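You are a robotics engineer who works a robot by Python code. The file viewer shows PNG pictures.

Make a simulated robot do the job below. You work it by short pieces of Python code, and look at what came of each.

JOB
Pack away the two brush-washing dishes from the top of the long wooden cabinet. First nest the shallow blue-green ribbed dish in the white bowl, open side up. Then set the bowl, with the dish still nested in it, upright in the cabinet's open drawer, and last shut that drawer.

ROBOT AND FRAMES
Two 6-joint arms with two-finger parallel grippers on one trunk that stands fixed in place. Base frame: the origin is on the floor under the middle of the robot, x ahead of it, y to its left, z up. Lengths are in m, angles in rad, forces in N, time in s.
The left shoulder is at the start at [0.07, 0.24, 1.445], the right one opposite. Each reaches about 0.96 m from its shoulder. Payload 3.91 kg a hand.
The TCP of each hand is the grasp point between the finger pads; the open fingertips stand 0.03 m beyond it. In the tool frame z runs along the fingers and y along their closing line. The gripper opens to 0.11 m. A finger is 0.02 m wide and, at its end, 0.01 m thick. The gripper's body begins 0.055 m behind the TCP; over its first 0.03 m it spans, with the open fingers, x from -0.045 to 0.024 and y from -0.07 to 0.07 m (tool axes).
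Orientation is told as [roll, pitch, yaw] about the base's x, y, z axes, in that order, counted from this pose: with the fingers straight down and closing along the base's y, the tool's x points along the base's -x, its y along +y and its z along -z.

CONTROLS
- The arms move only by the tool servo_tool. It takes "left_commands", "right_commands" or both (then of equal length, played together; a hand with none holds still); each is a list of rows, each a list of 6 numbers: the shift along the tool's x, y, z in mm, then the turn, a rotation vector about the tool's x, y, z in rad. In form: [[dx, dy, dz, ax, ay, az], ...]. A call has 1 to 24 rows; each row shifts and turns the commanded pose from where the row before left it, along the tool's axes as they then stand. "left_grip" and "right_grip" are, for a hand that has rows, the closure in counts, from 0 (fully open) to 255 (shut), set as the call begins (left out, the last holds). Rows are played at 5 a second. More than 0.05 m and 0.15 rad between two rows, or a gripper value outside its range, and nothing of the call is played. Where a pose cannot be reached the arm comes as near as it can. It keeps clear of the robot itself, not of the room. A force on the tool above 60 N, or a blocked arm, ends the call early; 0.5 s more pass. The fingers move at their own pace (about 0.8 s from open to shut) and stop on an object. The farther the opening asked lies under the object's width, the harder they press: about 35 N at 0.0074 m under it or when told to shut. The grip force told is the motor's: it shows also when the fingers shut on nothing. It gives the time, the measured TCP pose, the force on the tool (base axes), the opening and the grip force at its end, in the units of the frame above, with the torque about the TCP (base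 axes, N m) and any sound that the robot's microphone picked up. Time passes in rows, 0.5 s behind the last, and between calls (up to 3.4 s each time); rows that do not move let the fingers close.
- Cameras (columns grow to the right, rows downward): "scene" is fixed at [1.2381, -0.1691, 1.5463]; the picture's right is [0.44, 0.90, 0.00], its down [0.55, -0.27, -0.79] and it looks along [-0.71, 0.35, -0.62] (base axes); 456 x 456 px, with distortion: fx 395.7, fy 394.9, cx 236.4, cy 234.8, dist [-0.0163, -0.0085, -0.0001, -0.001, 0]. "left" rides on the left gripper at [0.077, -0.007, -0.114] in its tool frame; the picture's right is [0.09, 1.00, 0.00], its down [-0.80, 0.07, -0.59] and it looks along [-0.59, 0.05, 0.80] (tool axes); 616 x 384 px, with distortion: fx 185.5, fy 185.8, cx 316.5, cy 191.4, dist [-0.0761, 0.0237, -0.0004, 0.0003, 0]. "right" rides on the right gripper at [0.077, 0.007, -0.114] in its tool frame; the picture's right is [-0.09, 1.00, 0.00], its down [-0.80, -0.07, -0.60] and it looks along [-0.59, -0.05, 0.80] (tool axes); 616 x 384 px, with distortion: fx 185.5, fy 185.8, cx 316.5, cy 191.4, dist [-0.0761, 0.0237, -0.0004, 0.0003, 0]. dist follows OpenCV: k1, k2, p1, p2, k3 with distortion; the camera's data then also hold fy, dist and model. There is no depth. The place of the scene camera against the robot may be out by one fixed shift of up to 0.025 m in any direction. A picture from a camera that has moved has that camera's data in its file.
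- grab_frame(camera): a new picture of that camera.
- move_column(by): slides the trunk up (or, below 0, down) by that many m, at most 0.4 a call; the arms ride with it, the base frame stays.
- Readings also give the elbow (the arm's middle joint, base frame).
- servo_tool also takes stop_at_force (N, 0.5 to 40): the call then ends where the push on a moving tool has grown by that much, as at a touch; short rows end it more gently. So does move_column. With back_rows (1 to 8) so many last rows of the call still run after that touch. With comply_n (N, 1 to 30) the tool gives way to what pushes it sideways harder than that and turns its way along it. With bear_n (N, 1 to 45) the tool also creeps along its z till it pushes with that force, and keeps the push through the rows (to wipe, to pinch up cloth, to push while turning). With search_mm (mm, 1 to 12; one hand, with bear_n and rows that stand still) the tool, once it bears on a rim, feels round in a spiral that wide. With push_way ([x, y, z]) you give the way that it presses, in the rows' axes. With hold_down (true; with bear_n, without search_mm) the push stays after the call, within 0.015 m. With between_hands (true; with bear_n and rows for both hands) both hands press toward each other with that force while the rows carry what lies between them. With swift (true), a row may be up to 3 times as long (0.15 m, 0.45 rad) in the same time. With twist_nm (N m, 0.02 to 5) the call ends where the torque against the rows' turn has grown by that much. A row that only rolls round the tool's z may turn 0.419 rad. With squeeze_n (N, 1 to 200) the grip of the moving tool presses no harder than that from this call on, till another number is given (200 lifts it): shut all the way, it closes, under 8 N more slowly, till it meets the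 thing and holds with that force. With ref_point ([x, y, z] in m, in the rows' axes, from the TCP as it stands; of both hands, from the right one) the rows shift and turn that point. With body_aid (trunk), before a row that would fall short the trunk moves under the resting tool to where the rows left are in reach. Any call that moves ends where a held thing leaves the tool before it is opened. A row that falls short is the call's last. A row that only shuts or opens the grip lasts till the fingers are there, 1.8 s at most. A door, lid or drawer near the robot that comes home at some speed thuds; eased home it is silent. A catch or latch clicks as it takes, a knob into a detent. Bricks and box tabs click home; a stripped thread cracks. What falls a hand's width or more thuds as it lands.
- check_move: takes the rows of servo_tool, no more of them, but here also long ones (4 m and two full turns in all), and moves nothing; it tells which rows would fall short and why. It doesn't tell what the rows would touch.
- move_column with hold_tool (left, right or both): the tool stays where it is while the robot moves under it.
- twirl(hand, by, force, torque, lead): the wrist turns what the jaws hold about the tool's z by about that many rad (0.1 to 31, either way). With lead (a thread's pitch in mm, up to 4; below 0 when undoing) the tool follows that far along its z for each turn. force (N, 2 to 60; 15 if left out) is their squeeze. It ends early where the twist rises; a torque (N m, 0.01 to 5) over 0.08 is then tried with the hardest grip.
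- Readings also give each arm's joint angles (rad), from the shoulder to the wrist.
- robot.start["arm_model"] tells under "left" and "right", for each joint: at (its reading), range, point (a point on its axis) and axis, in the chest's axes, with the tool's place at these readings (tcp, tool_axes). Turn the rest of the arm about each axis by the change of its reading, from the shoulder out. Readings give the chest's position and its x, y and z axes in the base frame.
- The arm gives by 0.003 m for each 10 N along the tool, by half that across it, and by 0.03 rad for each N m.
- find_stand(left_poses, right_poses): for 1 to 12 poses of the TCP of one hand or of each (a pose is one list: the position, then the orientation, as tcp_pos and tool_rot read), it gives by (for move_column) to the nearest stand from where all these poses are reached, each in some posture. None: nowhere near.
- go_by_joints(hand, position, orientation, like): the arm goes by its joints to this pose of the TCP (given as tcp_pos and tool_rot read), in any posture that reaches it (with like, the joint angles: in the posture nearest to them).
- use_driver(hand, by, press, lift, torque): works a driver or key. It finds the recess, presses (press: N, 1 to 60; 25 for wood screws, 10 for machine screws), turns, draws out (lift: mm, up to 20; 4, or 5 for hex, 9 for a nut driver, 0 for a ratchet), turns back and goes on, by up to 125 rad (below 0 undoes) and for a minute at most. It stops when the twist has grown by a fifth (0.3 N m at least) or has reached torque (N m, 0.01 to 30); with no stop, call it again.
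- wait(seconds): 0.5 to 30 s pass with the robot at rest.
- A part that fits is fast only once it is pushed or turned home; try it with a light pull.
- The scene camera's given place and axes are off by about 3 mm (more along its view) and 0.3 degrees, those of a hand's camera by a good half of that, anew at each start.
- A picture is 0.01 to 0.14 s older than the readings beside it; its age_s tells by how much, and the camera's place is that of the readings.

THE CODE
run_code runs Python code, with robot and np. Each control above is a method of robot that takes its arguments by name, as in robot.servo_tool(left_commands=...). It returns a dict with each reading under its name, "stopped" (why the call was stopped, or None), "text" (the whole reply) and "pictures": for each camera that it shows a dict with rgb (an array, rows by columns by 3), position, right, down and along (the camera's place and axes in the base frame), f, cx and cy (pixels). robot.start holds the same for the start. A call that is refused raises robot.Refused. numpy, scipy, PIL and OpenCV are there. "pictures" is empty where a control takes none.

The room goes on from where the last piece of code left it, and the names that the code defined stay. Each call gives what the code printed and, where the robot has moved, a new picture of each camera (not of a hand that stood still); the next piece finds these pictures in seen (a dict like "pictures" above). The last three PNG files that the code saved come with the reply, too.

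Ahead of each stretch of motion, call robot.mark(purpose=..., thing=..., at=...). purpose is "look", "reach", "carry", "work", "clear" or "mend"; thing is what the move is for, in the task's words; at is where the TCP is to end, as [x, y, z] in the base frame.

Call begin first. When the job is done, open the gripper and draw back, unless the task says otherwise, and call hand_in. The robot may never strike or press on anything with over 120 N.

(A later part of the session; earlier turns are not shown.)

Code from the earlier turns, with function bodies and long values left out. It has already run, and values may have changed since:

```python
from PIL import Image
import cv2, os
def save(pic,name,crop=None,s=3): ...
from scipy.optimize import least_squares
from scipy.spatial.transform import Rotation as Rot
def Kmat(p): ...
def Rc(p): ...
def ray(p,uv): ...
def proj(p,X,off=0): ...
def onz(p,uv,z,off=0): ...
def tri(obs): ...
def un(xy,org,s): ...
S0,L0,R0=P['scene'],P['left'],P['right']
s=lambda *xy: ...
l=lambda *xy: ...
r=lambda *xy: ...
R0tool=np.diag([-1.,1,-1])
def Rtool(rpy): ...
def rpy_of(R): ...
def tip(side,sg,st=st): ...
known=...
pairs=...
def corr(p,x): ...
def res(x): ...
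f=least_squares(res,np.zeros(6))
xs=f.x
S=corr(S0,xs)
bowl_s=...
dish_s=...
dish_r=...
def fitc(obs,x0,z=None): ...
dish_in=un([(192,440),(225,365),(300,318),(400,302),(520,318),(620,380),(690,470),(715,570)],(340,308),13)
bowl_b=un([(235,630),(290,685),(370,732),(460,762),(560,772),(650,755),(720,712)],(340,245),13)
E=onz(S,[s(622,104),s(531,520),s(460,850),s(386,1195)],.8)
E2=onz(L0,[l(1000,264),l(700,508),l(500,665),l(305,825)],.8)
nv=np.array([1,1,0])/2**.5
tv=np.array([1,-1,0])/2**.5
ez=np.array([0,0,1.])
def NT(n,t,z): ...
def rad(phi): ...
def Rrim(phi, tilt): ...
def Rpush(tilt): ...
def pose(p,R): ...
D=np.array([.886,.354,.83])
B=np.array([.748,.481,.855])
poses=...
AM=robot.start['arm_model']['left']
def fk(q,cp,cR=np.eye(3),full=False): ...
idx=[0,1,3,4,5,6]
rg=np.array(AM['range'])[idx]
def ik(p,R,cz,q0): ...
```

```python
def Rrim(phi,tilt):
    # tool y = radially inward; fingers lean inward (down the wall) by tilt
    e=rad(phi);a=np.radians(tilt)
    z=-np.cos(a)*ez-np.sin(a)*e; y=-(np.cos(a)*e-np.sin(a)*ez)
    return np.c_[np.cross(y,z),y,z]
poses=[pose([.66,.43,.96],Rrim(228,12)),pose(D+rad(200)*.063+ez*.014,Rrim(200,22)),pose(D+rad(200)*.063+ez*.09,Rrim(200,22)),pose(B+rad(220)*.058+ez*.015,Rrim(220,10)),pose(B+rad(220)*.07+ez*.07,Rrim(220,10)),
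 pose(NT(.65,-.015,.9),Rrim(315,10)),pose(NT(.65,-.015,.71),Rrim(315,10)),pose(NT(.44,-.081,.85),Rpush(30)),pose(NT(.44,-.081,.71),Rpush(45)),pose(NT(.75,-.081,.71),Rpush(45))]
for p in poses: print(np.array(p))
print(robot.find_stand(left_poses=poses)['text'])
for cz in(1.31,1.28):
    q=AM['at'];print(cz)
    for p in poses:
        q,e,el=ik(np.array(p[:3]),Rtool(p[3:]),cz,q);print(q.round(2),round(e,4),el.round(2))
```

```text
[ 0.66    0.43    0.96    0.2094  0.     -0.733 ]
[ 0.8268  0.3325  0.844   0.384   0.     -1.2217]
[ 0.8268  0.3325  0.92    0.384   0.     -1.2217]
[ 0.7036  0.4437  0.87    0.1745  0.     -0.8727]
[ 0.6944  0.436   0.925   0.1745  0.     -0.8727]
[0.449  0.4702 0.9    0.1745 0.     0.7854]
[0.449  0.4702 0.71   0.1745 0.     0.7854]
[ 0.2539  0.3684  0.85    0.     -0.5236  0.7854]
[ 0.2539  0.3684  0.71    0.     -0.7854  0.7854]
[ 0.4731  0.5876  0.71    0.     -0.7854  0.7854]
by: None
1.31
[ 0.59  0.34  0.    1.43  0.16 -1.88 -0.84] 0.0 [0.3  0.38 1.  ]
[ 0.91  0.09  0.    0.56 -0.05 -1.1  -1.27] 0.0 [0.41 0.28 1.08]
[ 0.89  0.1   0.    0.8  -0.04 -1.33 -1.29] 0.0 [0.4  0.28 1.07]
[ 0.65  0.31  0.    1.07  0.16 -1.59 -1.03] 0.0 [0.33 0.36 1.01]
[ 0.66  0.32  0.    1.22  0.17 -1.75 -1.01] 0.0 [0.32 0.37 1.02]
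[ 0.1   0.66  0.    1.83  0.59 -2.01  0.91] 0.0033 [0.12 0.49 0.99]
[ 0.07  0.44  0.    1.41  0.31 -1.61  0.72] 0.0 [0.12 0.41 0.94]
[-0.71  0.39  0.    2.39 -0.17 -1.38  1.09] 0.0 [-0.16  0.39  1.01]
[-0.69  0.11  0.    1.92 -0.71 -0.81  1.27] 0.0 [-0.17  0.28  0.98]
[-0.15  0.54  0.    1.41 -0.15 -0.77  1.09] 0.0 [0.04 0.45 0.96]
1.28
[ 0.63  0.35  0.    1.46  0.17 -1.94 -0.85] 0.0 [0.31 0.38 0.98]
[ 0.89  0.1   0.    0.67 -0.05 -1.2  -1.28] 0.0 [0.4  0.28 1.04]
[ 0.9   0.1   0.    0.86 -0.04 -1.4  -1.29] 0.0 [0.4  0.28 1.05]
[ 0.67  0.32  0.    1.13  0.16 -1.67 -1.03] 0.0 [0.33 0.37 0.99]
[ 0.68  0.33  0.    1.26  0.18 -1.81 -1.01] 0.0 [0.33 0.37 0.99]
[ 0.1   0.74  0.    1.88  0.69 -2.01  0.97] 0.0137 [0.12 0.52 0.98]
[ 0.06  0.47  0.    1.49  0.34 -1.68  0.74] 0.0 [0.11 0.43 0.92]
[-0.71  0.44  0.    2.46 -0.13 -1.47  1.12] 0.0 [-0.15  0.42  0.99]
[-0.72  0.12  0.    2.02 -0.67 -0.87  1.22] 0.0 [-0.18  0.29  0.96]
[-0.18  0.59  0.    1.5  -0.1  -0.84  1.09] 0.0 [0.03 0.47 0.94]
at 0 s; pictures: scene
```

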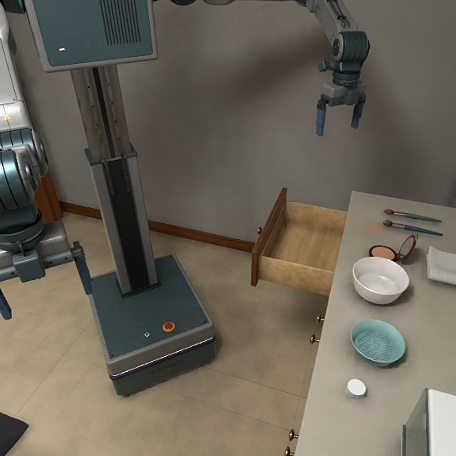

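```python
for cz in(1.34,1.32,1.30):
    print(cz)
    for phi in (180,200):
        q,e,el=ik(D+rad(phi)*.063+ez*.014,Rrim(phi,22),cz,[.9,.1,0,.6,0,-1.1,-1.2]);print(' dish',phi,q.round(2),round(e,4))
    for phi in(270,285,300):
      for t in(-.08,-.03):
        q,e,el=ik(NT(.66,t,.888)+rad(phi)*.07,Rrim(phi,10),cz,[.1,.6,0,1.8,.5,-1.9,.5]);print(' ',phi,t,q.round(2),round(e,4))
for i,p in enumerate(poses): print(i,robot.find_stand(left_poses=[p])['text'])
```

```text
1.34
 dish 180 [ 0.93  0.15  0.    0.42  0.16 -0.98 -1.74] 0.0
 dish 200 [ 0.95  0.09  0.    0.38 -0.06 -0.97 -1.26] 0.0
  270 -0.08 [-0.09  0.65  0.    1.95  0.49 -1.82  0.19] 0.0
  270 -0.03 [ 0.03  0.48  0.    1.9   0.33 -1.91  0.1 ] 0.0
  285 -0.08 [-0.01  0.61  0.    1.88  0.47 -1.88  0.4 ] 0.0
  285 -0.03 [ 0.1   0.45  0.    1.83  0.3  -1.96  0.32] 0.0
  300 -0.08 [ 0.05  0.59  0.    1.8   0.47 -1.92  0.61] 0.0
  300 -0.03 [ 0.16  0.45  0.    1.75  0.31 -1.98  0.55] 0.0
1.32
 dish 180 [ 0.9   0.16  0.    0.53  0.16 -1.06 -1.72] 0.0
 dish 200 [ 0.92  0.09  0.    0.51 -0.06 -1.06 -1.27] 0.0
  270 -0.08 [-0.08  0.69  0.    1.98  0.54 -1.85  0.22] 0.0
  270 -0.03 [ 0.04  0.5   0.    1.94  0.36 -1.96  0.12] 0.0
  285 -0.08 [-0.    0.64  0.    1.91  0.5  -1.92  0.42] 0.0
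  285 -0.03 [ 0.11  0.47  0.    1.86  0.33 -2.    0.33] 0.0
  300 -0.08 [ 0.07  0.62  0.    1.84  0.5  -1.96  0.63] 0.0
  300 -0.03 [ 0.16  0.47  0.    1.78  0.34 -2.01  0.56] 0.0057
1.3
 dish 180 [ 0.88  0.16  0.    0.62  0.16 -1.13 -1.71] 0.0
 dish 200 [ 0.9   0.09  0.    0.6  -0.05 -1.14 -1.27] 0.0
  270 -0.08 [-0.07  0.72  0.    2.02  0.58 -1.89  0.25] 0.0
  270 -0.03 [ 0.06  0.52  0.    1.97  0.39 -2.01  0.14] 0.0
  285 -0.08 [ 0.01  0.67  0.    1.95  0.54 -1.96  0.45] 0.0
  285 -0.03 [ 0.11  0.51  0.    1.9   0.38 -2.01  0.36] 0.0099
  300 -0.08 [ 0.08  0.64  0.    1.87  0.54 -2.    0.66] 0.0
  300 -0.03 [ 0.16  0.51  0.    1.82  0.4  -2.01  0.59] 0.0163
0 by: -0.1
1 by: -0.4
2 by: -0.3
3 by: -0.3
4 by: -0.2
5 by: 0.0
6 by: -0.2
7 by: 0.0
8 by: 0.0
9 by: -0.2
at 0 s; pictures: scene
```

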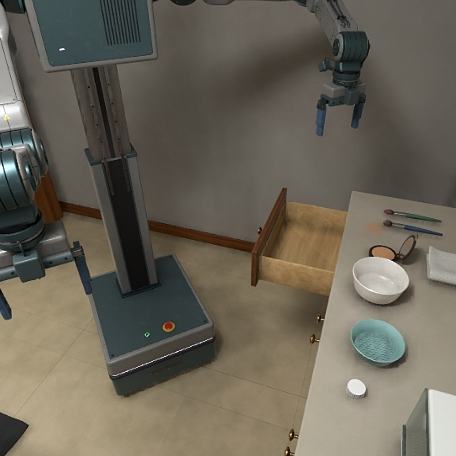

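```python
from scipy.spatial.transform import Slerp
from scipy.interpolate import PchipInterpolator
last=robot.start
def cur(): return np.array(last['left_tcp_pos']),Rtool(last['left_tool_rot'])
def torows(seq,start=None):
    p,R=start or cur();rows=[]
    for p2,R2 in seq:
        rows.append([float(v) for v in np.r_[R.T@(p2-p)*1000,Rot.from_matrix(R.T@R2).as_rotvec()]]);p,R=p2,R2
    return rows
way=[(np.array([.66,.43,.96]),Rrim(228,12)),(D+rad(195)*.063+ez*.08,Rrim(195,22)),(D+rad(195)*.063+ez*.014,Rrim(195,22)),(D+rad(195)*.063+ez*.09,Rrim(195,22)),
(B+rad(220)*.058+ez*.07,Rrim(220,20)),(B+rad(220)*.058+ez*.015,Rrim(220,10)),(B+rad(220)*.07+ez*.04,Rrim(220,10)),(NT(.70,.06,.895)+rad(250)*.07,Rrim(250,10)),(NT(.66,-.085,.888)+rad(280)*.07,Rrim(280,10)),(NT(.66,-.085,.715)+rad(280)*.07,Rrim(280,10)),
(NT(.66,-.085,.83)+rad(280)*.07,Rrim(280,10)),(NT(.44,-.081,.84),Rpush(30)),(NT(.44,-.081,.72),Rpush(45)),(NT(.74,-.081,.72),Rpush(45))]
for dz in(.11,.14,.18):
    w=[(p+ez*dz,R) for p,R in way]
    print(dz,robot.check_move(left_commands=torows(w))['text'])
```

```text
0.11 every row is in reach
0.14 every row is in reach
0.18 left hand would fall short: row 1, 8, 9 (row 1: joint 5 at its end (1 is at the shoulder); short by 0.147 m and 0.419 rad; another posture of the arm reaches the last pose; with body_aid the robot looks for a place from which the rows are in reach)
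at 0 s; pictures: scene
```

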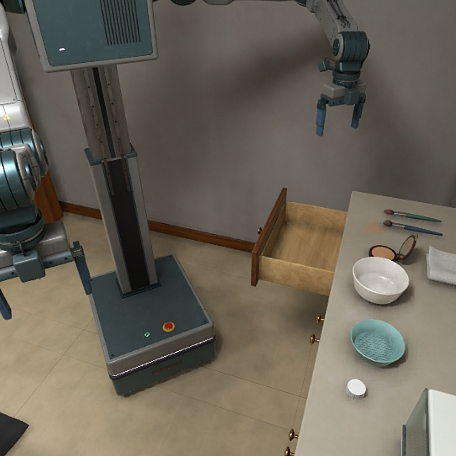

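```python
def path(wps,step=0.035,astep=0.12,start=None,ease=True):
    p0,R0_=start or cur()
    ps=[p0]+[np.array(w[0],float) for w in wps];Rs=[R0_]+[w[1] for w in wps]
    c=[0]
    for i in range(1,len(ps)):
        c.append(c[-1]+max(np.linalg.norm(ps[i]-ps[i-1])/step,np.linalg.norm(Rot.from_matrix(Rs[i-1].T@Rs[i]).as_rotvec())/astep,1e-3))
    c=np.array(c);fp=PchipInterpolator(c,np.array(ps));fr=Slerp(c,Rot.from_matrix(np.array(Rs)))
    n=int(np.ceil(c[-1]))
    w=np.ones(n)
    if ease and n>=2: w=np.r_[.5,np.ones(n-1),.5]
    u=np.clip(np.cumsum(w)/w.sum()*c[-1],0,c[-1])
    return [(fp(x),fr(x).as_matrix()) for x in u]
def show(r_):
    print('t',r_['time_s'],'stopped',r_['stopped']); 
    print('\n'.join(x for x in r_['text'].split('\n') if not x.startswith(('right_','chest axes','time_s'))))
def go(wps,step=0.035,astep=0.12,grip=None,still=0,ease=True,**kw):
    global last
    rows=torows(path(wps,step,astep,ease=ease))+[[0.]*6]*still
    assert len(rows)<=24,len(rows)
    ck=robot.check_move(left_commands=rows)['text']
    assert 'every row is in reach' in ck,ck
    if grip is not None: kw['left_grip']=grip
    last=robot.servo_tool(left_commands=rows,**kw);show(last)
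    print('rows',len(rows),'err',cur()[0]-wps[-1][0],Rot.from_matrix(cur()[1]@wps[-1][1].T).as_rotvec())
    return last
robot.mark(purpose='reach',thing='blue-green ribbed dish',at=[0.825,0.338,0.844])
last=robot.move_column(by=-0.125);show(last)
go([(np.array([.66,.43,.955]),Rrim(228,13))])
```

```text
t 2.3 stopped None
left_tcp_pos: [0.4172, 0.5543, 0.9978]
left_tool_rot: [-0.003, 0.002, -0.001]
left_force: [0.4, 1.0, -0.7]
left_wrist_torque: [0.0, -0.01, 0.01]
left_finger_gap: 0.1101
left_grip_force: 0.0
left_joint angles: [-0.3, 1.501, 0.0, 1.897, 1.407, -1.309, 0.337]
left_elbow: [0.0824, 0.6501, 1.2878]
trunk travel left (down, up): [-0.815, 0.125]
chest position: [0.0036, 0.0027, 1.3188]
t 5.4 stopped None
left_tcp_pos: [0.6576, 0.4311, 0.9577]
left_tool_rot: [0.234, 0.001, -0.731]
left_force: [-0.1, -0.7, 0.4]
left_wrist_torque: [0.02, -0.03, -0.02]
left_finger_gap: 0.1101
left_grip_force: 0.0
left_joint angles: [0.565, 0.34, 0.0, 1.454, 0.145, -1.857, -0.836]
left_elbow: [0.2946, 0.375, 1.0025]
left joints allow a turn about the tool's z of: [2.094, -3.84]
trunk travel left (down, up): [-0.815, 0.125]
chest position: [0.0049, 0.0015, 1.3197]
rows 9 err [-0.0024  0.0011  0.0027] [ 0.006 -0.004  0.002]
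at 5 s; pictures: scene, right, left
```

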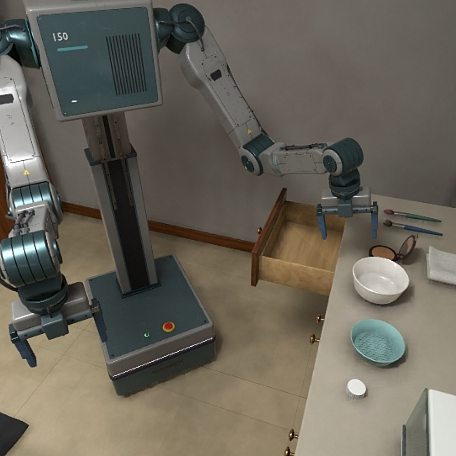

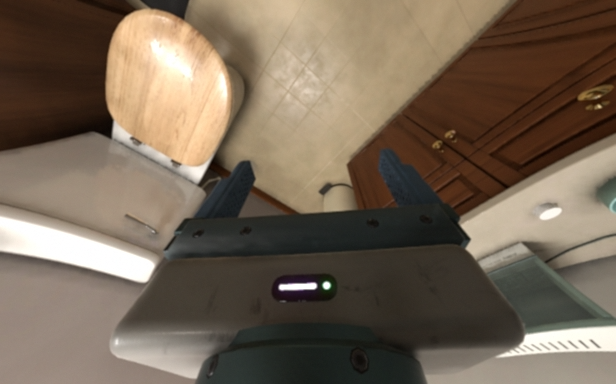

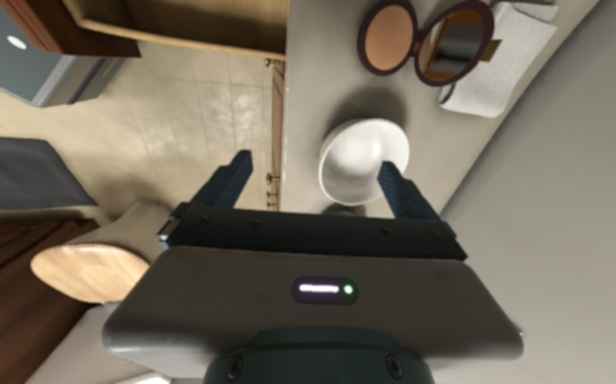

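```python
L1=seen['left'];S1=seen['scene'];st1=last
print({k:v for k,v in L1.items() if k!='rgb'})
save(L1,'a.png',(305,100,425,220),9)
save(S1,'b.png',(300,170,400,260),10)
save(L1,'c.png',(0,0,320,220),4)
```

```text
{'position': array([0.5805, 0.4589, 1.0678]), 'right': array([0.5811, 0.7809, 0.2293]), 'down': array([ 0.552 , -0.5851,  0.594 ]), 'along': array([ 0.5981, -0.2186, -0.7711]), 'f': 185.5, 'cx': 316.5, 'cy': 191.4, 'fy': 185.8, 'dist': array([-0.0761,  0.0237, -0.0004,  0.0003,  0.    ]), 'model': 'radial', 'age_s': 0.092}
at 5 s; pictures: a.png, b.png, c.png
```

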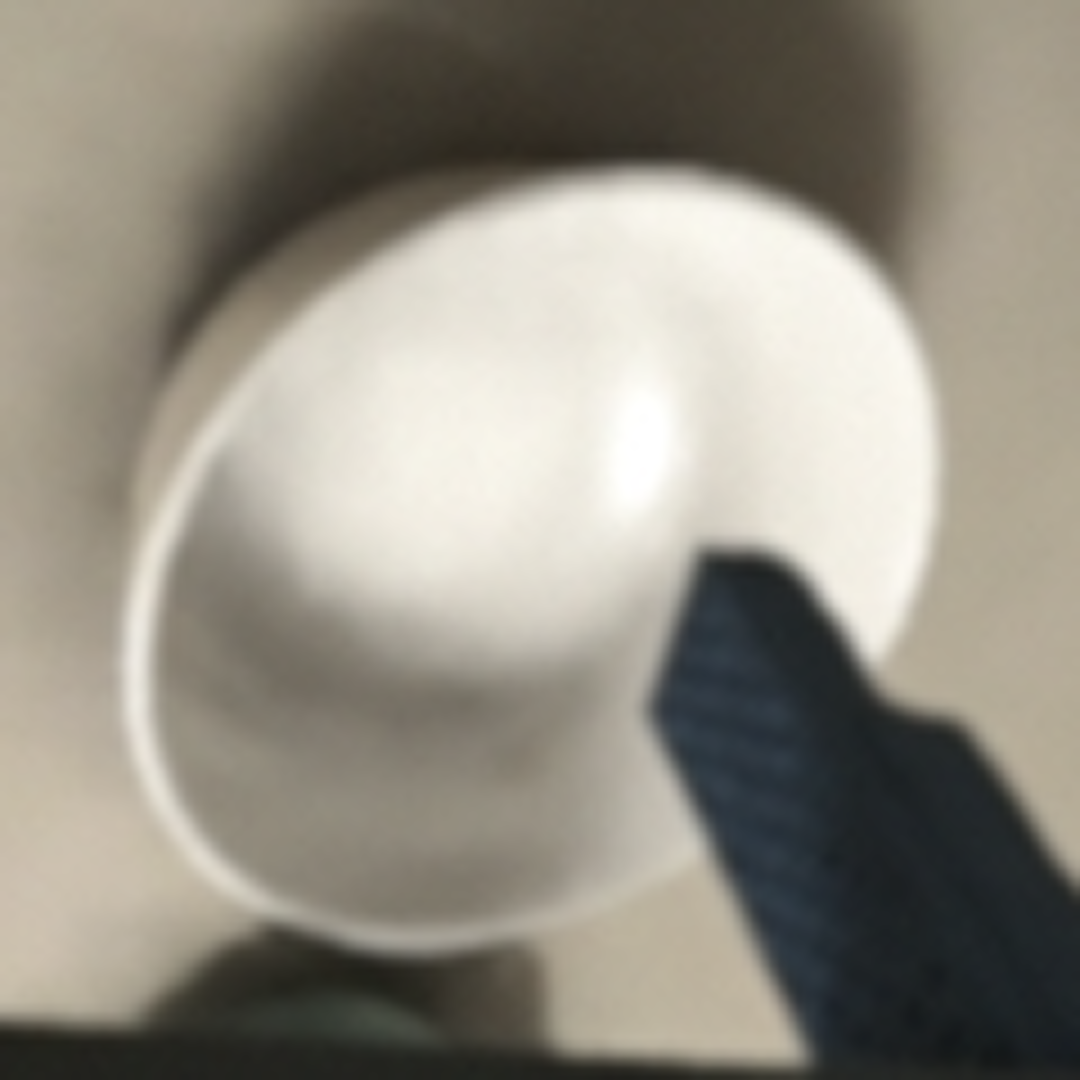

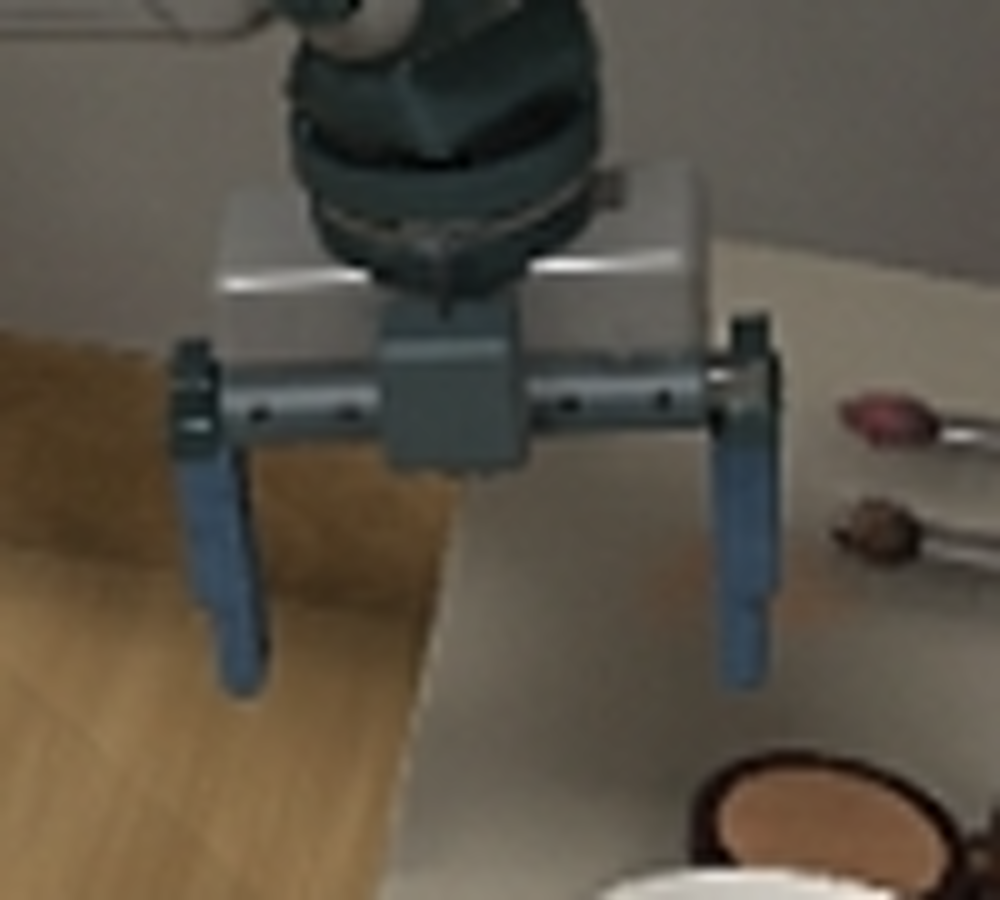

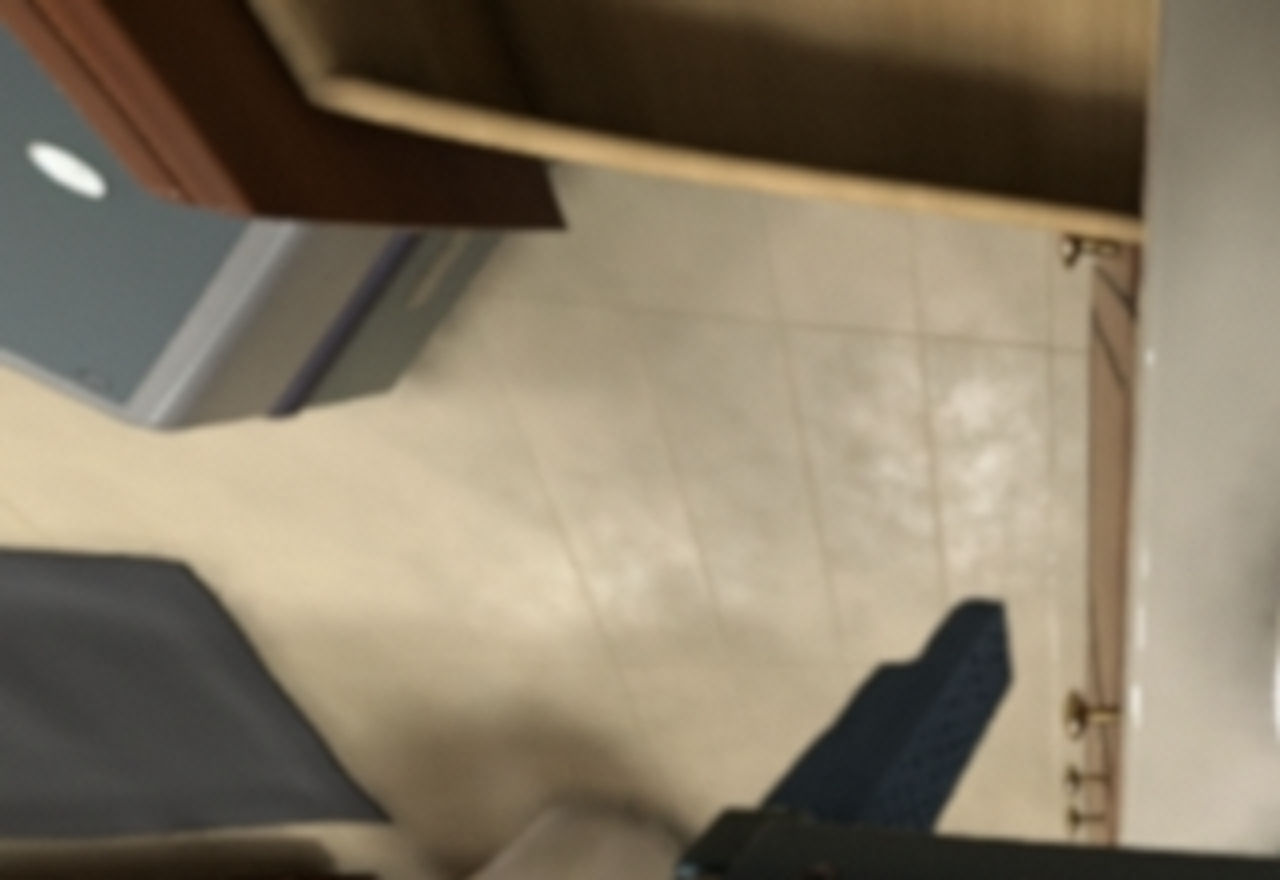

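```python
bowl_l1=un([(120,680),(130,575),(175,470),(245,368),(335,282),(440,213),(550,177),(660,167),(770,188),(860,245),(920,340),(942,460),(930,570),(895,655),(680,872),(600,910),(500,945),(400,956),(310,938),(220,897),(160,830),(128,750)],(305,100),9)
print(fitc([(S,bowl_s),(L1,bowl_l1)],[.75,.48,.86,.07]))
for z in(.85,.855,.86): print(fitc([(L1,bowl_l1)],[.75,.48,.86,.07],z),fitc([(S,bowl_s)],[.75,.48,.86,.07],z))
k2=[(tip('left',-1,st1),un((243,688),(300,170),10)),(tip('left',1,st1),un((742,680),(300,170),10))]
for X,uv in k2: print(proj(S,X),uv)
# finger tips in hand camera
p,R=cur()
for sg in(-1,1):
    print((proj(L1,[p+R@np.array([x,sg*.055,.03]) for x in(.01,-.01)])))
print(un([(1003,600),(1013,680)],(0,0),4),un([(698,548),(645,710)],(305,100),9))
print(tri([(S,s(775,415)),(L0,l(645,770)),(L1,(389,38))]))
print(tri([(S,s(172,431)),(L0,l(250,388)),(L1,un((318,100),(0,0),4))]))
print(tri([(S,s(143,412)),(L0,l(188,427)),(L1,un((248,216),(0,0),4))]))
print(tri([(S,s(137,581)),(L1,un((567,229),(0,0),4))]))
```

```text
(array([0.7561, 0.4733, 0.8648, 0.0684]), np.float64(0.001335824027981772))
(array([0.7698, 0.476 , 0.85  , 0.0737]), np.float64(0.0005530434122810106)) (array([0.7449, 0.4856, 0.85  , 0.0698]), np.float64(0.0005510756366368863))
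(array([0.7655, 0.4756, 0.855 , 0.072 ]), np.float64(0.0005403472822358122)) (array([0.7484, 0.4809, 0.855 , 0.0693]), np.float64(0.0005470968600833667))
(array([0.7611, 0.4752, 0.86  , 0.0703]), np.float64(0.000527651152686413)) (array([0.7519, 0.4762, 0.86  , 0.0688]), np.float64(0.000543118083533246))
[[324.9424 237.6143]] [323.85 238.35]
[[374.4664 236.7937]] [373.75 237.55]
[[249.3255 147.633 ]
 [251.9535 168.5744]]
[[378.7069 158.3495]
 [372.6385 177.9406]]
[[250.375 149.625]
 [252.875 169.625]] [[382.1111 160.4444]
 [376.2222 178.4444]]
(array([0.6551, 0.5884, 0.8143]), [0.001, 0.0009, 0.0014])
(array([0.4398, 0.3182, 0.7372]), [0.0015, 0.0031, 0.0038])
(array([0.4547, 0.2921, 0.7726]), [0.0024, 0.0024, 0.0016])
(array([0.4557, 0.2921, 0.6311]), [0.0018, 0.0018])
at 5 s; pictures: none, as the robot has not moved
```

```python
Rg=Rrim(197,22)
pg=D+rad(197)*.063+ez*.014
pre=pg-Rg[:,2]*.055
go([(np.array([.76,.355,.94]),Rrim(205,20)),(pre,Rg)],grip=175)
L2=robot.grab_frame(camera='left')['pictures']['left'];S2=robot.grab_frame(camera='scene')['pictures']['scene'];st2=last
save(L2,'a.png',(260,0,500,230),5)
save(S2,'b.png',(310,250,420,375),9)
```

```text
t 7.5 stopped None
left_tcp_pos: [0.8069, 0.327, 0.8923]
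left_tool_rot: [0.378, 0.001, -1.276]
left_force: [-0.4, 0.7, 0.8]
left_wrist_torque: [0.03, 0.01, 0.01]
left_finger_gap: 0.0343
left_grip_force: 0.3
left_joint angles: [0.798, 0.103, 0.0, 0.892, -0.016, -1.318, -1.335]
left_elbow: [0.3755, 0.2799, 1.05]
left joints allow a turn about the tool's z of: [1.571, -4.189]
trunk travel left (down, up): [-0.815, 0.125]
chest position: [0.0053, 0.001, 1.3197]
rows 7 err [ 0.0009 -0.0026 -0.0027] [-0.0008  0.006  -0.0019]
at 7 s; pictures: scene, left, a.png, b.png
```

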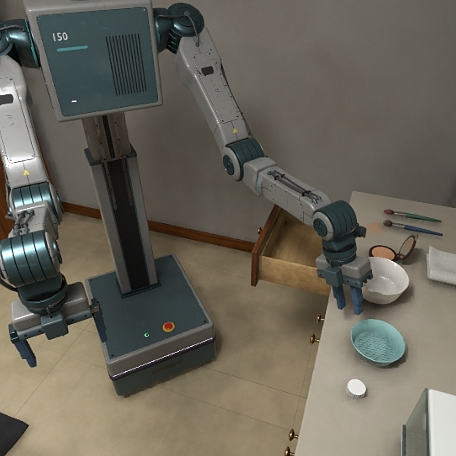

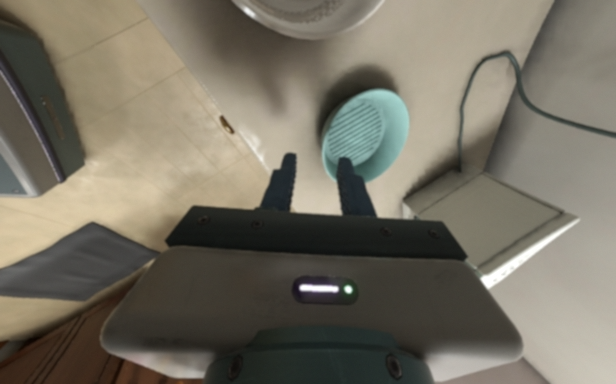

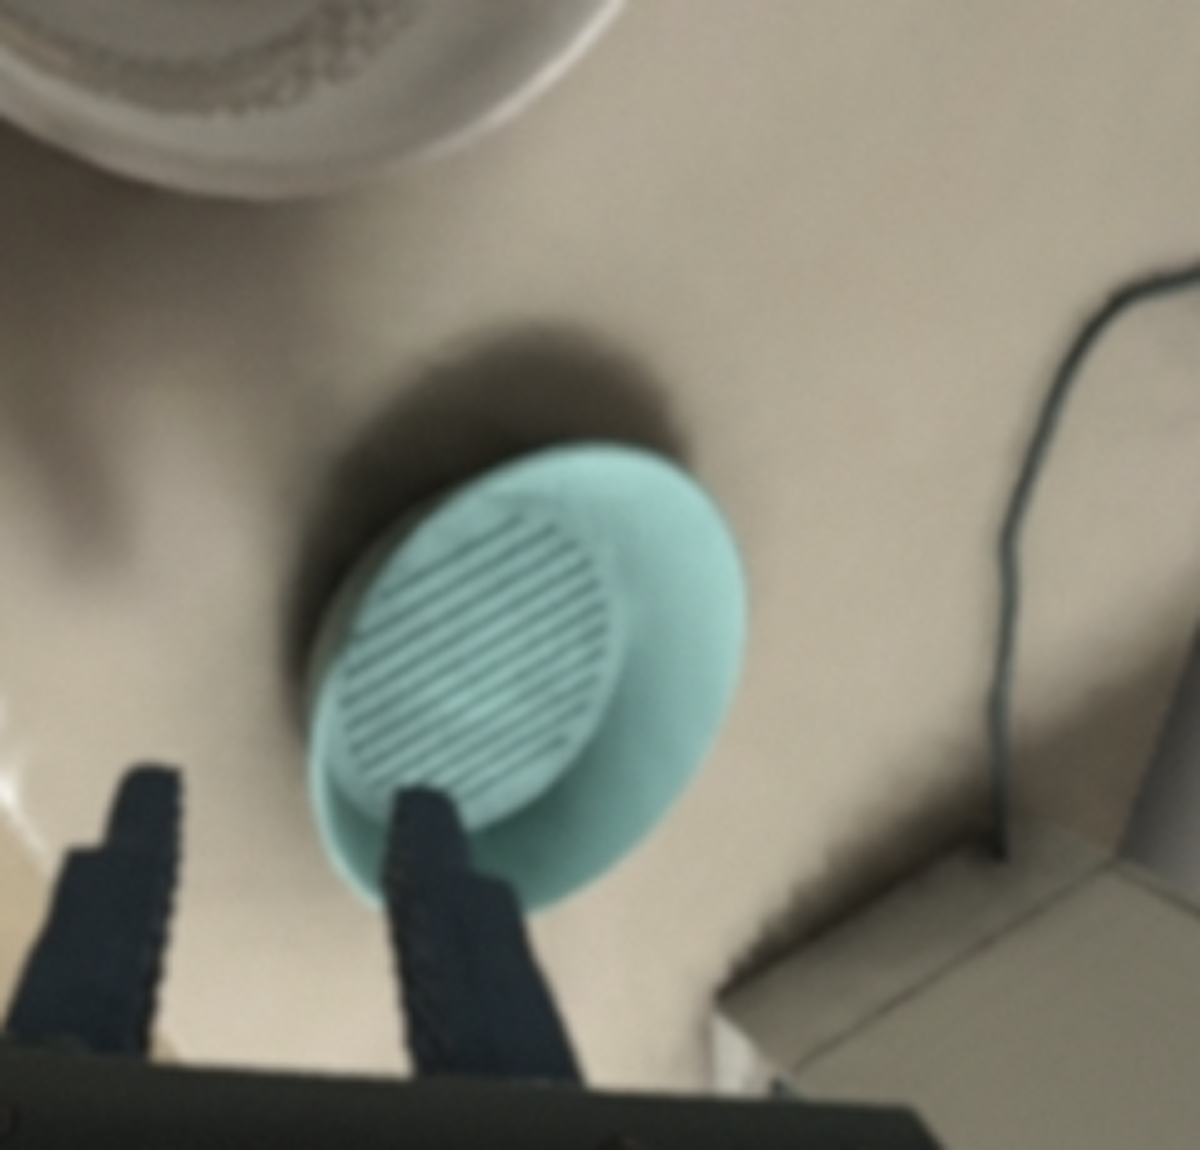

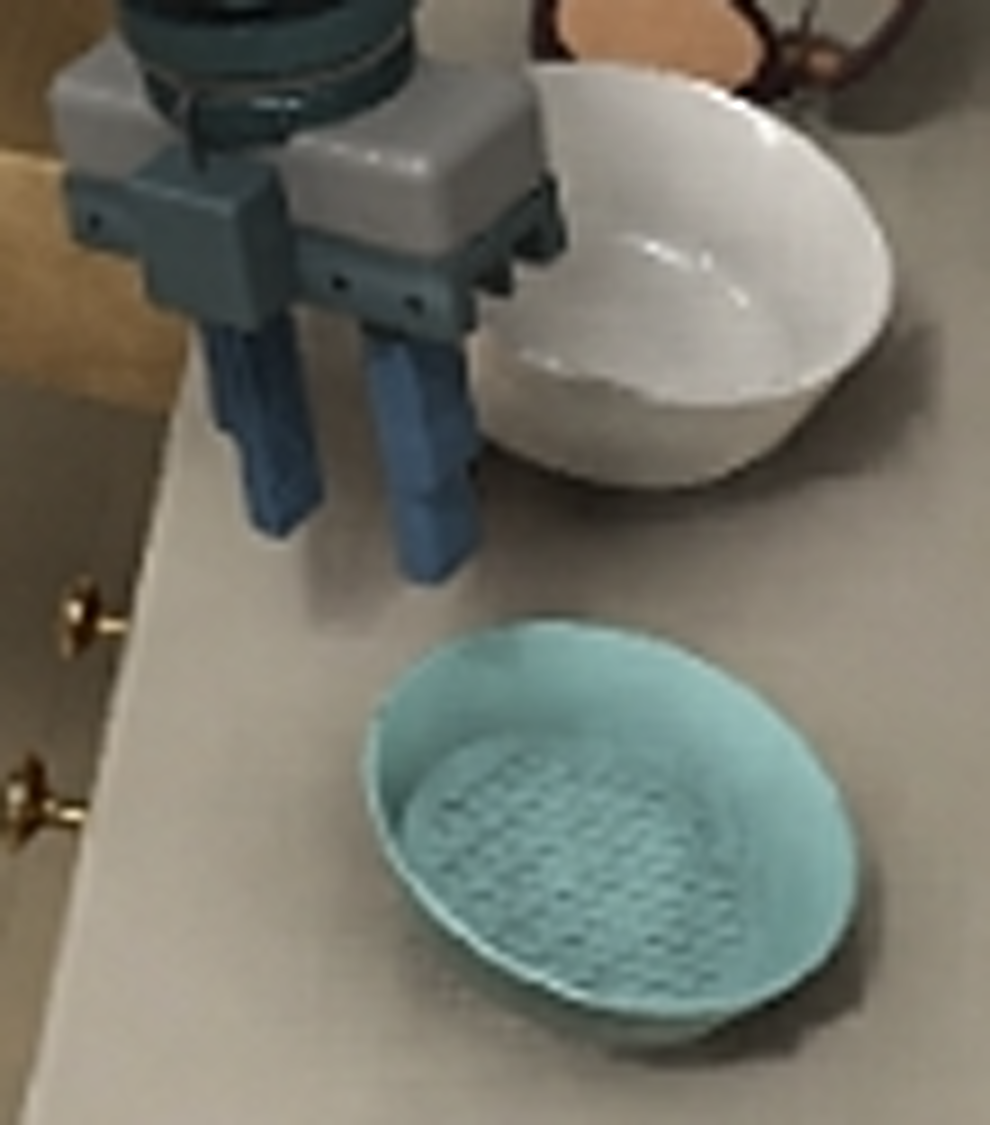

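```python
l2=lambda xy: un(xy,(260,0),5)
dish_l2=l2([(308,760),(318,690),(355,610),(415,525),(480,475),(545,448),(610,442),(675,462),(722,515),(745,590),(742,670),(715,750),(665,825),(600,882),(545,910),(370,903),(335,865),(315,815)])
dishf_l2=l2([(480,830),(530,805),(580,750),(612,685),(625,620),(615,560),(580,515),(330,770),(350,812),(380,830)])
bowl_l2=l2([(5,118),(90,162),(180,192),(270,200),(360,183),(450,152),(520,112),(580,60),(622,5)])
def corrh(p,x):
    # correction in the camera's own axes
    M=Rc(p).T;q=dict(p);q['position']=p['position']+M@x[:3];Rr=Rot.from_rotvec(M@x[3:]).as_matrix()
    for k in('right','down','along'): q[k]=Rr@p[k]
    return q
def TP(st,v): return np.array(st['left_tcp_pos'])+Rtool(st['left_tool_rot'])@np.array(v)
k3=[(tip('left',-1,st2),un((285,516),(310,250),9)),(tip('left',1,st2),un((440,560),(310,250),9))]
hk=[(L1,TP(st1,[.01,-.055,.03]),(250.4,149.6)),(L1,TP(st1,[-.01,-.055,.03]),(252.9,169.6)),(L1,TP(st1,[.01,.055,.03]),(382.1,160.4)),(L1,TP(st1,[-.01,.055,.03]),(376.2,178.4)),
    (L2,TP(st2,[.01,-.01715,.03]),l2((182,767))),(L2,TP(st2,[.01,.01715,.03]),l2((394,785)))]
def circ(p,uv,c):
    X=onz(p,uv,c[2]);return np.linalg.norm(X[:,:2]-c[:2],axis=1)-c[3]
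def res(x):
    q=corr(S0,x[:6]);h=lambda p:corrh(p,x[6:12]);o=[]
    for X,uv in known+k2+k3: o+=list((proj(q,X)[0]-uv)/0.7)
    for p,X,uv in hk: o+=list((proj(h(p),X)[0]-uv)/1.0)
    for a,p,b in pairs+[(s(775,415),L1,(389,38))]:
        if p is not R0: p=h(p)
        d1=ray(q,a);d2=ray(p,b);n=np.cross(d1,d2);n/=np.linalg.norm(n)
        o.append(n@(q['position']-p['position'])/0.003)
    b=x[12:16];d=x[16:20];df=np.r_[d[:2],x[20:22]]
    return np.r_[o,circ(q,bowl_s,b)/.0015,circ(h(L1),bowl_l1,b)/.0012,circ(h(L2),bowl_l2,b)/.0012,circ(q,dish_s,d)/.0015,circ(h(L2),dish_l2,d)/.0012,circ(R0,dish_r,d)/.008,
       circ(q,dish_in,df)/.003,circ(h(L2),dishf_l2,df)/.002,x[:3]/0.015,x[3:6]/0.005,x[6:9]/.002,x[9:12]/.003]
f=least_squares(res,np.r_[xs,np.zeros(6),.755,.473,.863,.068,.887,.353,.83,.058,.805,.043]);x=f.x
print(x[:6],x[6:12]);print('bowl',x[12:16],'dish',x[16:20],x[20:],np.sqrt(np.mean(f.fun**2)))
print('sd',np.sqrt(np.diag(np.linalg.inv(f.jac.T@f.jac)))[12:])
xs=x[:6].copy();xh=x[6:12].copy();S=corr(S0,xs);H=lambda p:corrh(p,xh)
B=x[12:15].copy();RB=x[15];D=x[16:19].copy();RD=x[19]
for a,p,b in pairs: print(*tri([(S,a),(H(p) if p is not R0 else p,b)]))
# silhouettes -> largest radius allowed at each height
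sil_s=un([(178,480),(195,560),(235,630),(290,685),(370,732),(460,762),(560,772),(650,755),(720,712),(780,650)],(340,245),13)
sil_l=un([(135,500),(160,400),(205,320),(270,250),(350,195),(430,170),(500,163)],(305,100),9)
for z in np.arange(.80,.866,.005):
    print(round(z,3),np.sort(circ(S,sil_s,[B[0],B[1],z,0]))[:4],np.sort(circ(H(L1),sil_l,[B[0],B[1],z,0]))[:3])
dsil=un([(450,748),(540,762),(610,745)],(340,308),13);dsl=l2([(312,660),(345,580),(400,520)])
for z in(.8,.803,.806): print(z,circ(S,dsil,[D[0],D[1],z,0]),circ(H(L2),dsl,[D[0],D[1],z,0]))
```

```text
[-0.0025  0.0105 -0.0015 -0.0017  0.0013 -0.0011] [-0.0006 -0.0014  0.002   0.0008 -0.0029  0.002 ]
bowl [0.7561 0.4739 0.8622 0.0684] dish [0.889  0.3532 0.8311 0.0583] [0.8039 0.0446] 0.6715923793238564
sd [0.0005 0.0005 0.0007 0.0002 0.0005 0.0005 0.0007 0.0003 0.0016 0.0009]
[0.3332 0.7415 0.7982] [0.0022, 0.0022]
[0.4997 0.7566 0.8065] [0.0002, 0.0002]
[0.548  0.7073 0.8081] [0.0006, 0.0006]
[0.6548 0.5877 0.8117] [0.001, 0.001]
[0.2833 0.3977 0.7021] [0.0001, 0.0001]
[0.4374 0.3198 0.7343] [0.0011, 0.0011]
[0.9514 0.248  0.8126] [0.0018, 0.0018]
[0.6148 0.8695 0.8059] [0.0003, 0.0003]
0.8 [0.0402 0.0404 0.0422 0.0427] [0.0472 0.0476 0.0479]
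0.805 [0.0452 0.0454 0.0463 0.0468] [0.0495 0.0498 0.05  ]
0.81 [0.0502 0.0503 0.0505 0.051 ] [0.0519 0.0519 0.0524]
0.815 [0.0536 0.0542 0.0549 0.055 ] [0.0539 0.054  0.0543]
0.82 [0.0554 0.0573 0.0575 0.0577] [0.0554 0.0561 0.0567]
0.825 [0.0575 0.0577 0.0591 0.0601] [0.057  0.0582 0.0587]
0.83 [0.0582 0.0603 0.0604 0.0631] [0.0587 0.0603 0.0604]
0.835 [0.0594 0.0619 0.0634 0.0663] [0.0604 0.0619 0.0626]
0.84 [0.061  0.0639 0.0667 0.0697] [0.0623 0.0636 0.0649]
0.845 [0.0631 0.0664 0.0702 0.0734] [0.0642 0.0654 0.0671]
0.85 [0.0656 0.0691 0.074  0.0773] [0.0662 0.0673 0.0694]
0.855 [0.0684 0.0722 0.0779 0.0813] [0.0682 0.0693 0.0716]
0.86 [0.0716 0.0755 0.082  0.0855] [0.0703 0.0713 0.0738]
0.865 [0.075  0.0791 0.0863 0.0898] [0.0725 0.0734 0.076 ]
0.8 [0.0451 0.0465 0.0461] [0.0454 0.0455 0.0454]
0.803 [0.0473 0.0485 0.0475] [0.0469 0.0471 0.0469]
0.806 [0.0495 0.0504 0.0491] [0.0484 0.0488 0.0484]
at 7 s; pictures: none, as the robot has not moved
```

```python
print(L2['position'],TP(st2,[.077,-.007,-.114]),L0['position']-TP(robot.start,[.077,-.007,-.114]))
Rg=Rrim(197,21.5)
pg=D+rad(197)*.0571-Rg[:,2]*.016
print(pg)
robot.mark(purpose='reach',thing='blue-green ribbed dish',at=[float(v) for v in pg])
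go([(pg,Rg)],step=.02,still=1)
L3=robot.grab_frame(camera='left')['pictures']['left'];S3=robot.grab_frame(camera='scene')['pictures']['scene'];st3=last
def ring(c,r_,n=48,R=np.eye(3)): a=np.linspace(0,2*np.pi,n,endpoint=False);return np.array(c)+(np.c_[np.cos(a),np.sin(a),0*a]*r_)@R.T
def ov(pic,cam,name,crop,sc,pts=()):
    a=cv2.resize(np.ascontiguousarray(pic['rgb'][crop[1]:crop[3],crop[0]:crop[2]]).astype(np.uint8),None,fx=sc,fy=sc,interpolation=cv2.INTER_CUBIC)
    for X in pts:
        for uv in proj(cam,X):
            c=(uv-np.array(crop[:2])+.5)*sc-.5
            if abs(c).max()<5000: cv2.circle(a,(int(round(c[0])),int(round(c[1]))),2,(255,0,0),-1)
    Image.fromarray(a).save(name)
ov(L3,H(L3),'a.png',(260,70,470,230),5,[ring(D,RD)])
ov(S3,S,'b.png',(320,280,420,375),10,[ring(D,RD)])
```

```text
[0.7371 0.3864 0.9967] [0.7381 0.3865 0.9957] [0.0003 0.001  0.0007]
[0.8288 0.3348 0.846 ]
t 8.9 stopped None
left_tcp_pos: [0.8303, 0.3344, 0.8482]
left_tool_rot: [0.378, 0.001, -1.274]
left_force: [0.2, -0.1, -0.4]
left_wrist_torque: [0.0, 0.01, -0.01]
left_finger_gap: 0.0343
left_grip_force: 0.0
left_joint angles: [0.899, 0.103, 0.0, 0.574, -0.021, -1.101, -1.337]
left_elbow: [0.4039, 0.2811, 1.0813]
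left joints allow a turn about the tool's z of: [1.571, -4.363]
trunk travel left (down, up): [-0.815, 0.125]
chest position: [0.0057, 0.0006, 1.3199]
rows 5 err [ 0.0015 -0.0004  0.0022] [ 0.0018 -0.0023  0.0001]
at 9 s; pictures: scene, left, a.png, b.png
```

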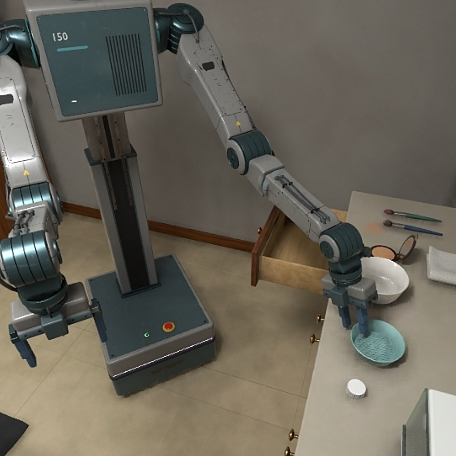

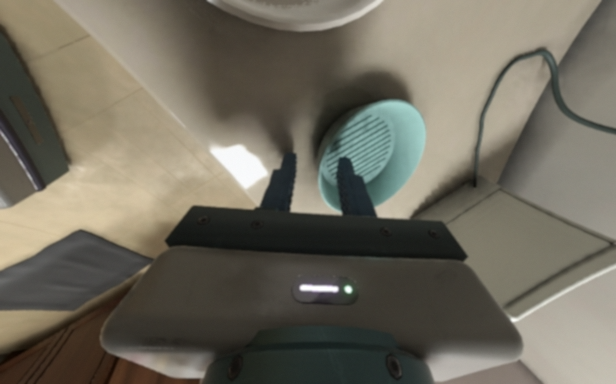

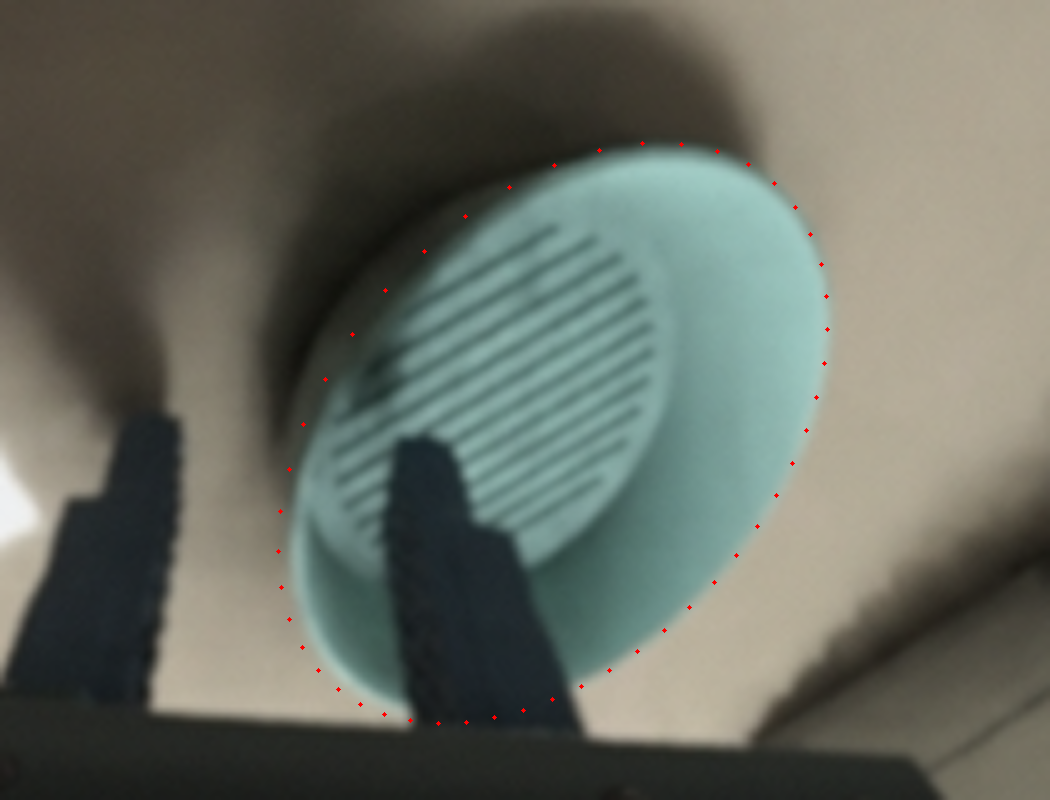

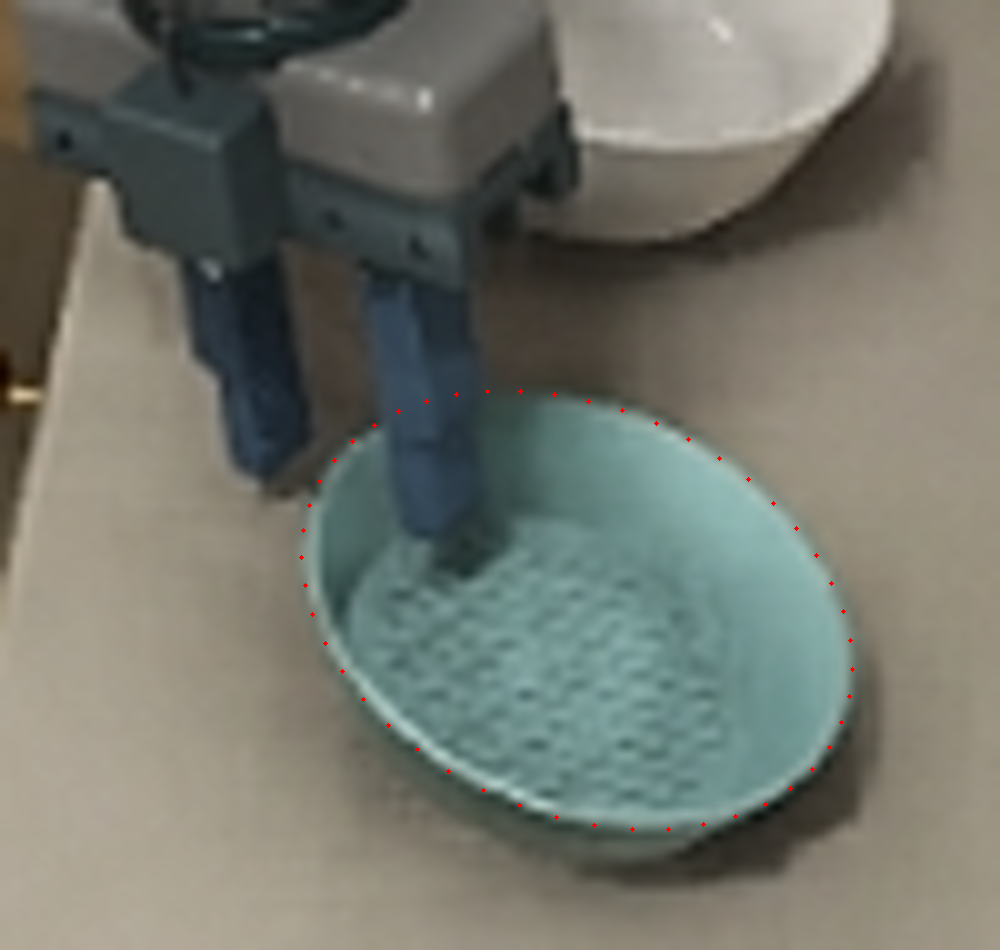

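```python
last=robot.servo_tool(left_commands=[[0,0,1.5,0,0,0]]+[[0]*6]*4,left_grip=255);show(last)
L4=robot.grab_frame(camera='left')['pictures']['left'];S4=robot.grab_frame(camera='scene')['pictures']['scene'];st4=last
ov(L4,H(L4),'a.png',(260,70,470,230),5,[ring(D,RD)])
ov(S4,S,'b.png',(320,280,420,375),10,[ring(D,RD)])
```

```text
t 10.0 stopped None
left_tcp_pos: [0.8296, 0.337, 0.8465]
left_tool_rot: [0.38, 0.001, -1.276]
left_force: [0.7, -0.7, 1.6]
left_mean force: [0.37, -0.06, 0.75]
left_wrist_torque: [0.05, -0.02, -0.04]
left_finger_gap: 0.0039
left_grip_force: 34.8
left_joint angles: [0.906, 0.105, 0.0, 0.56, -0.021, -1.093, -1.339]
left_elbow: [0.4025, 0.2815, 1.082]
left joints allow a turn about the tool's z of: [1.571, -4.363]
trunk travel left (down, up): [-0.815, 0.125]
chest position: [0.0056, 0.0004, 1.3199]
at 10 s; pictures: scene, left, a.png, b.png
```

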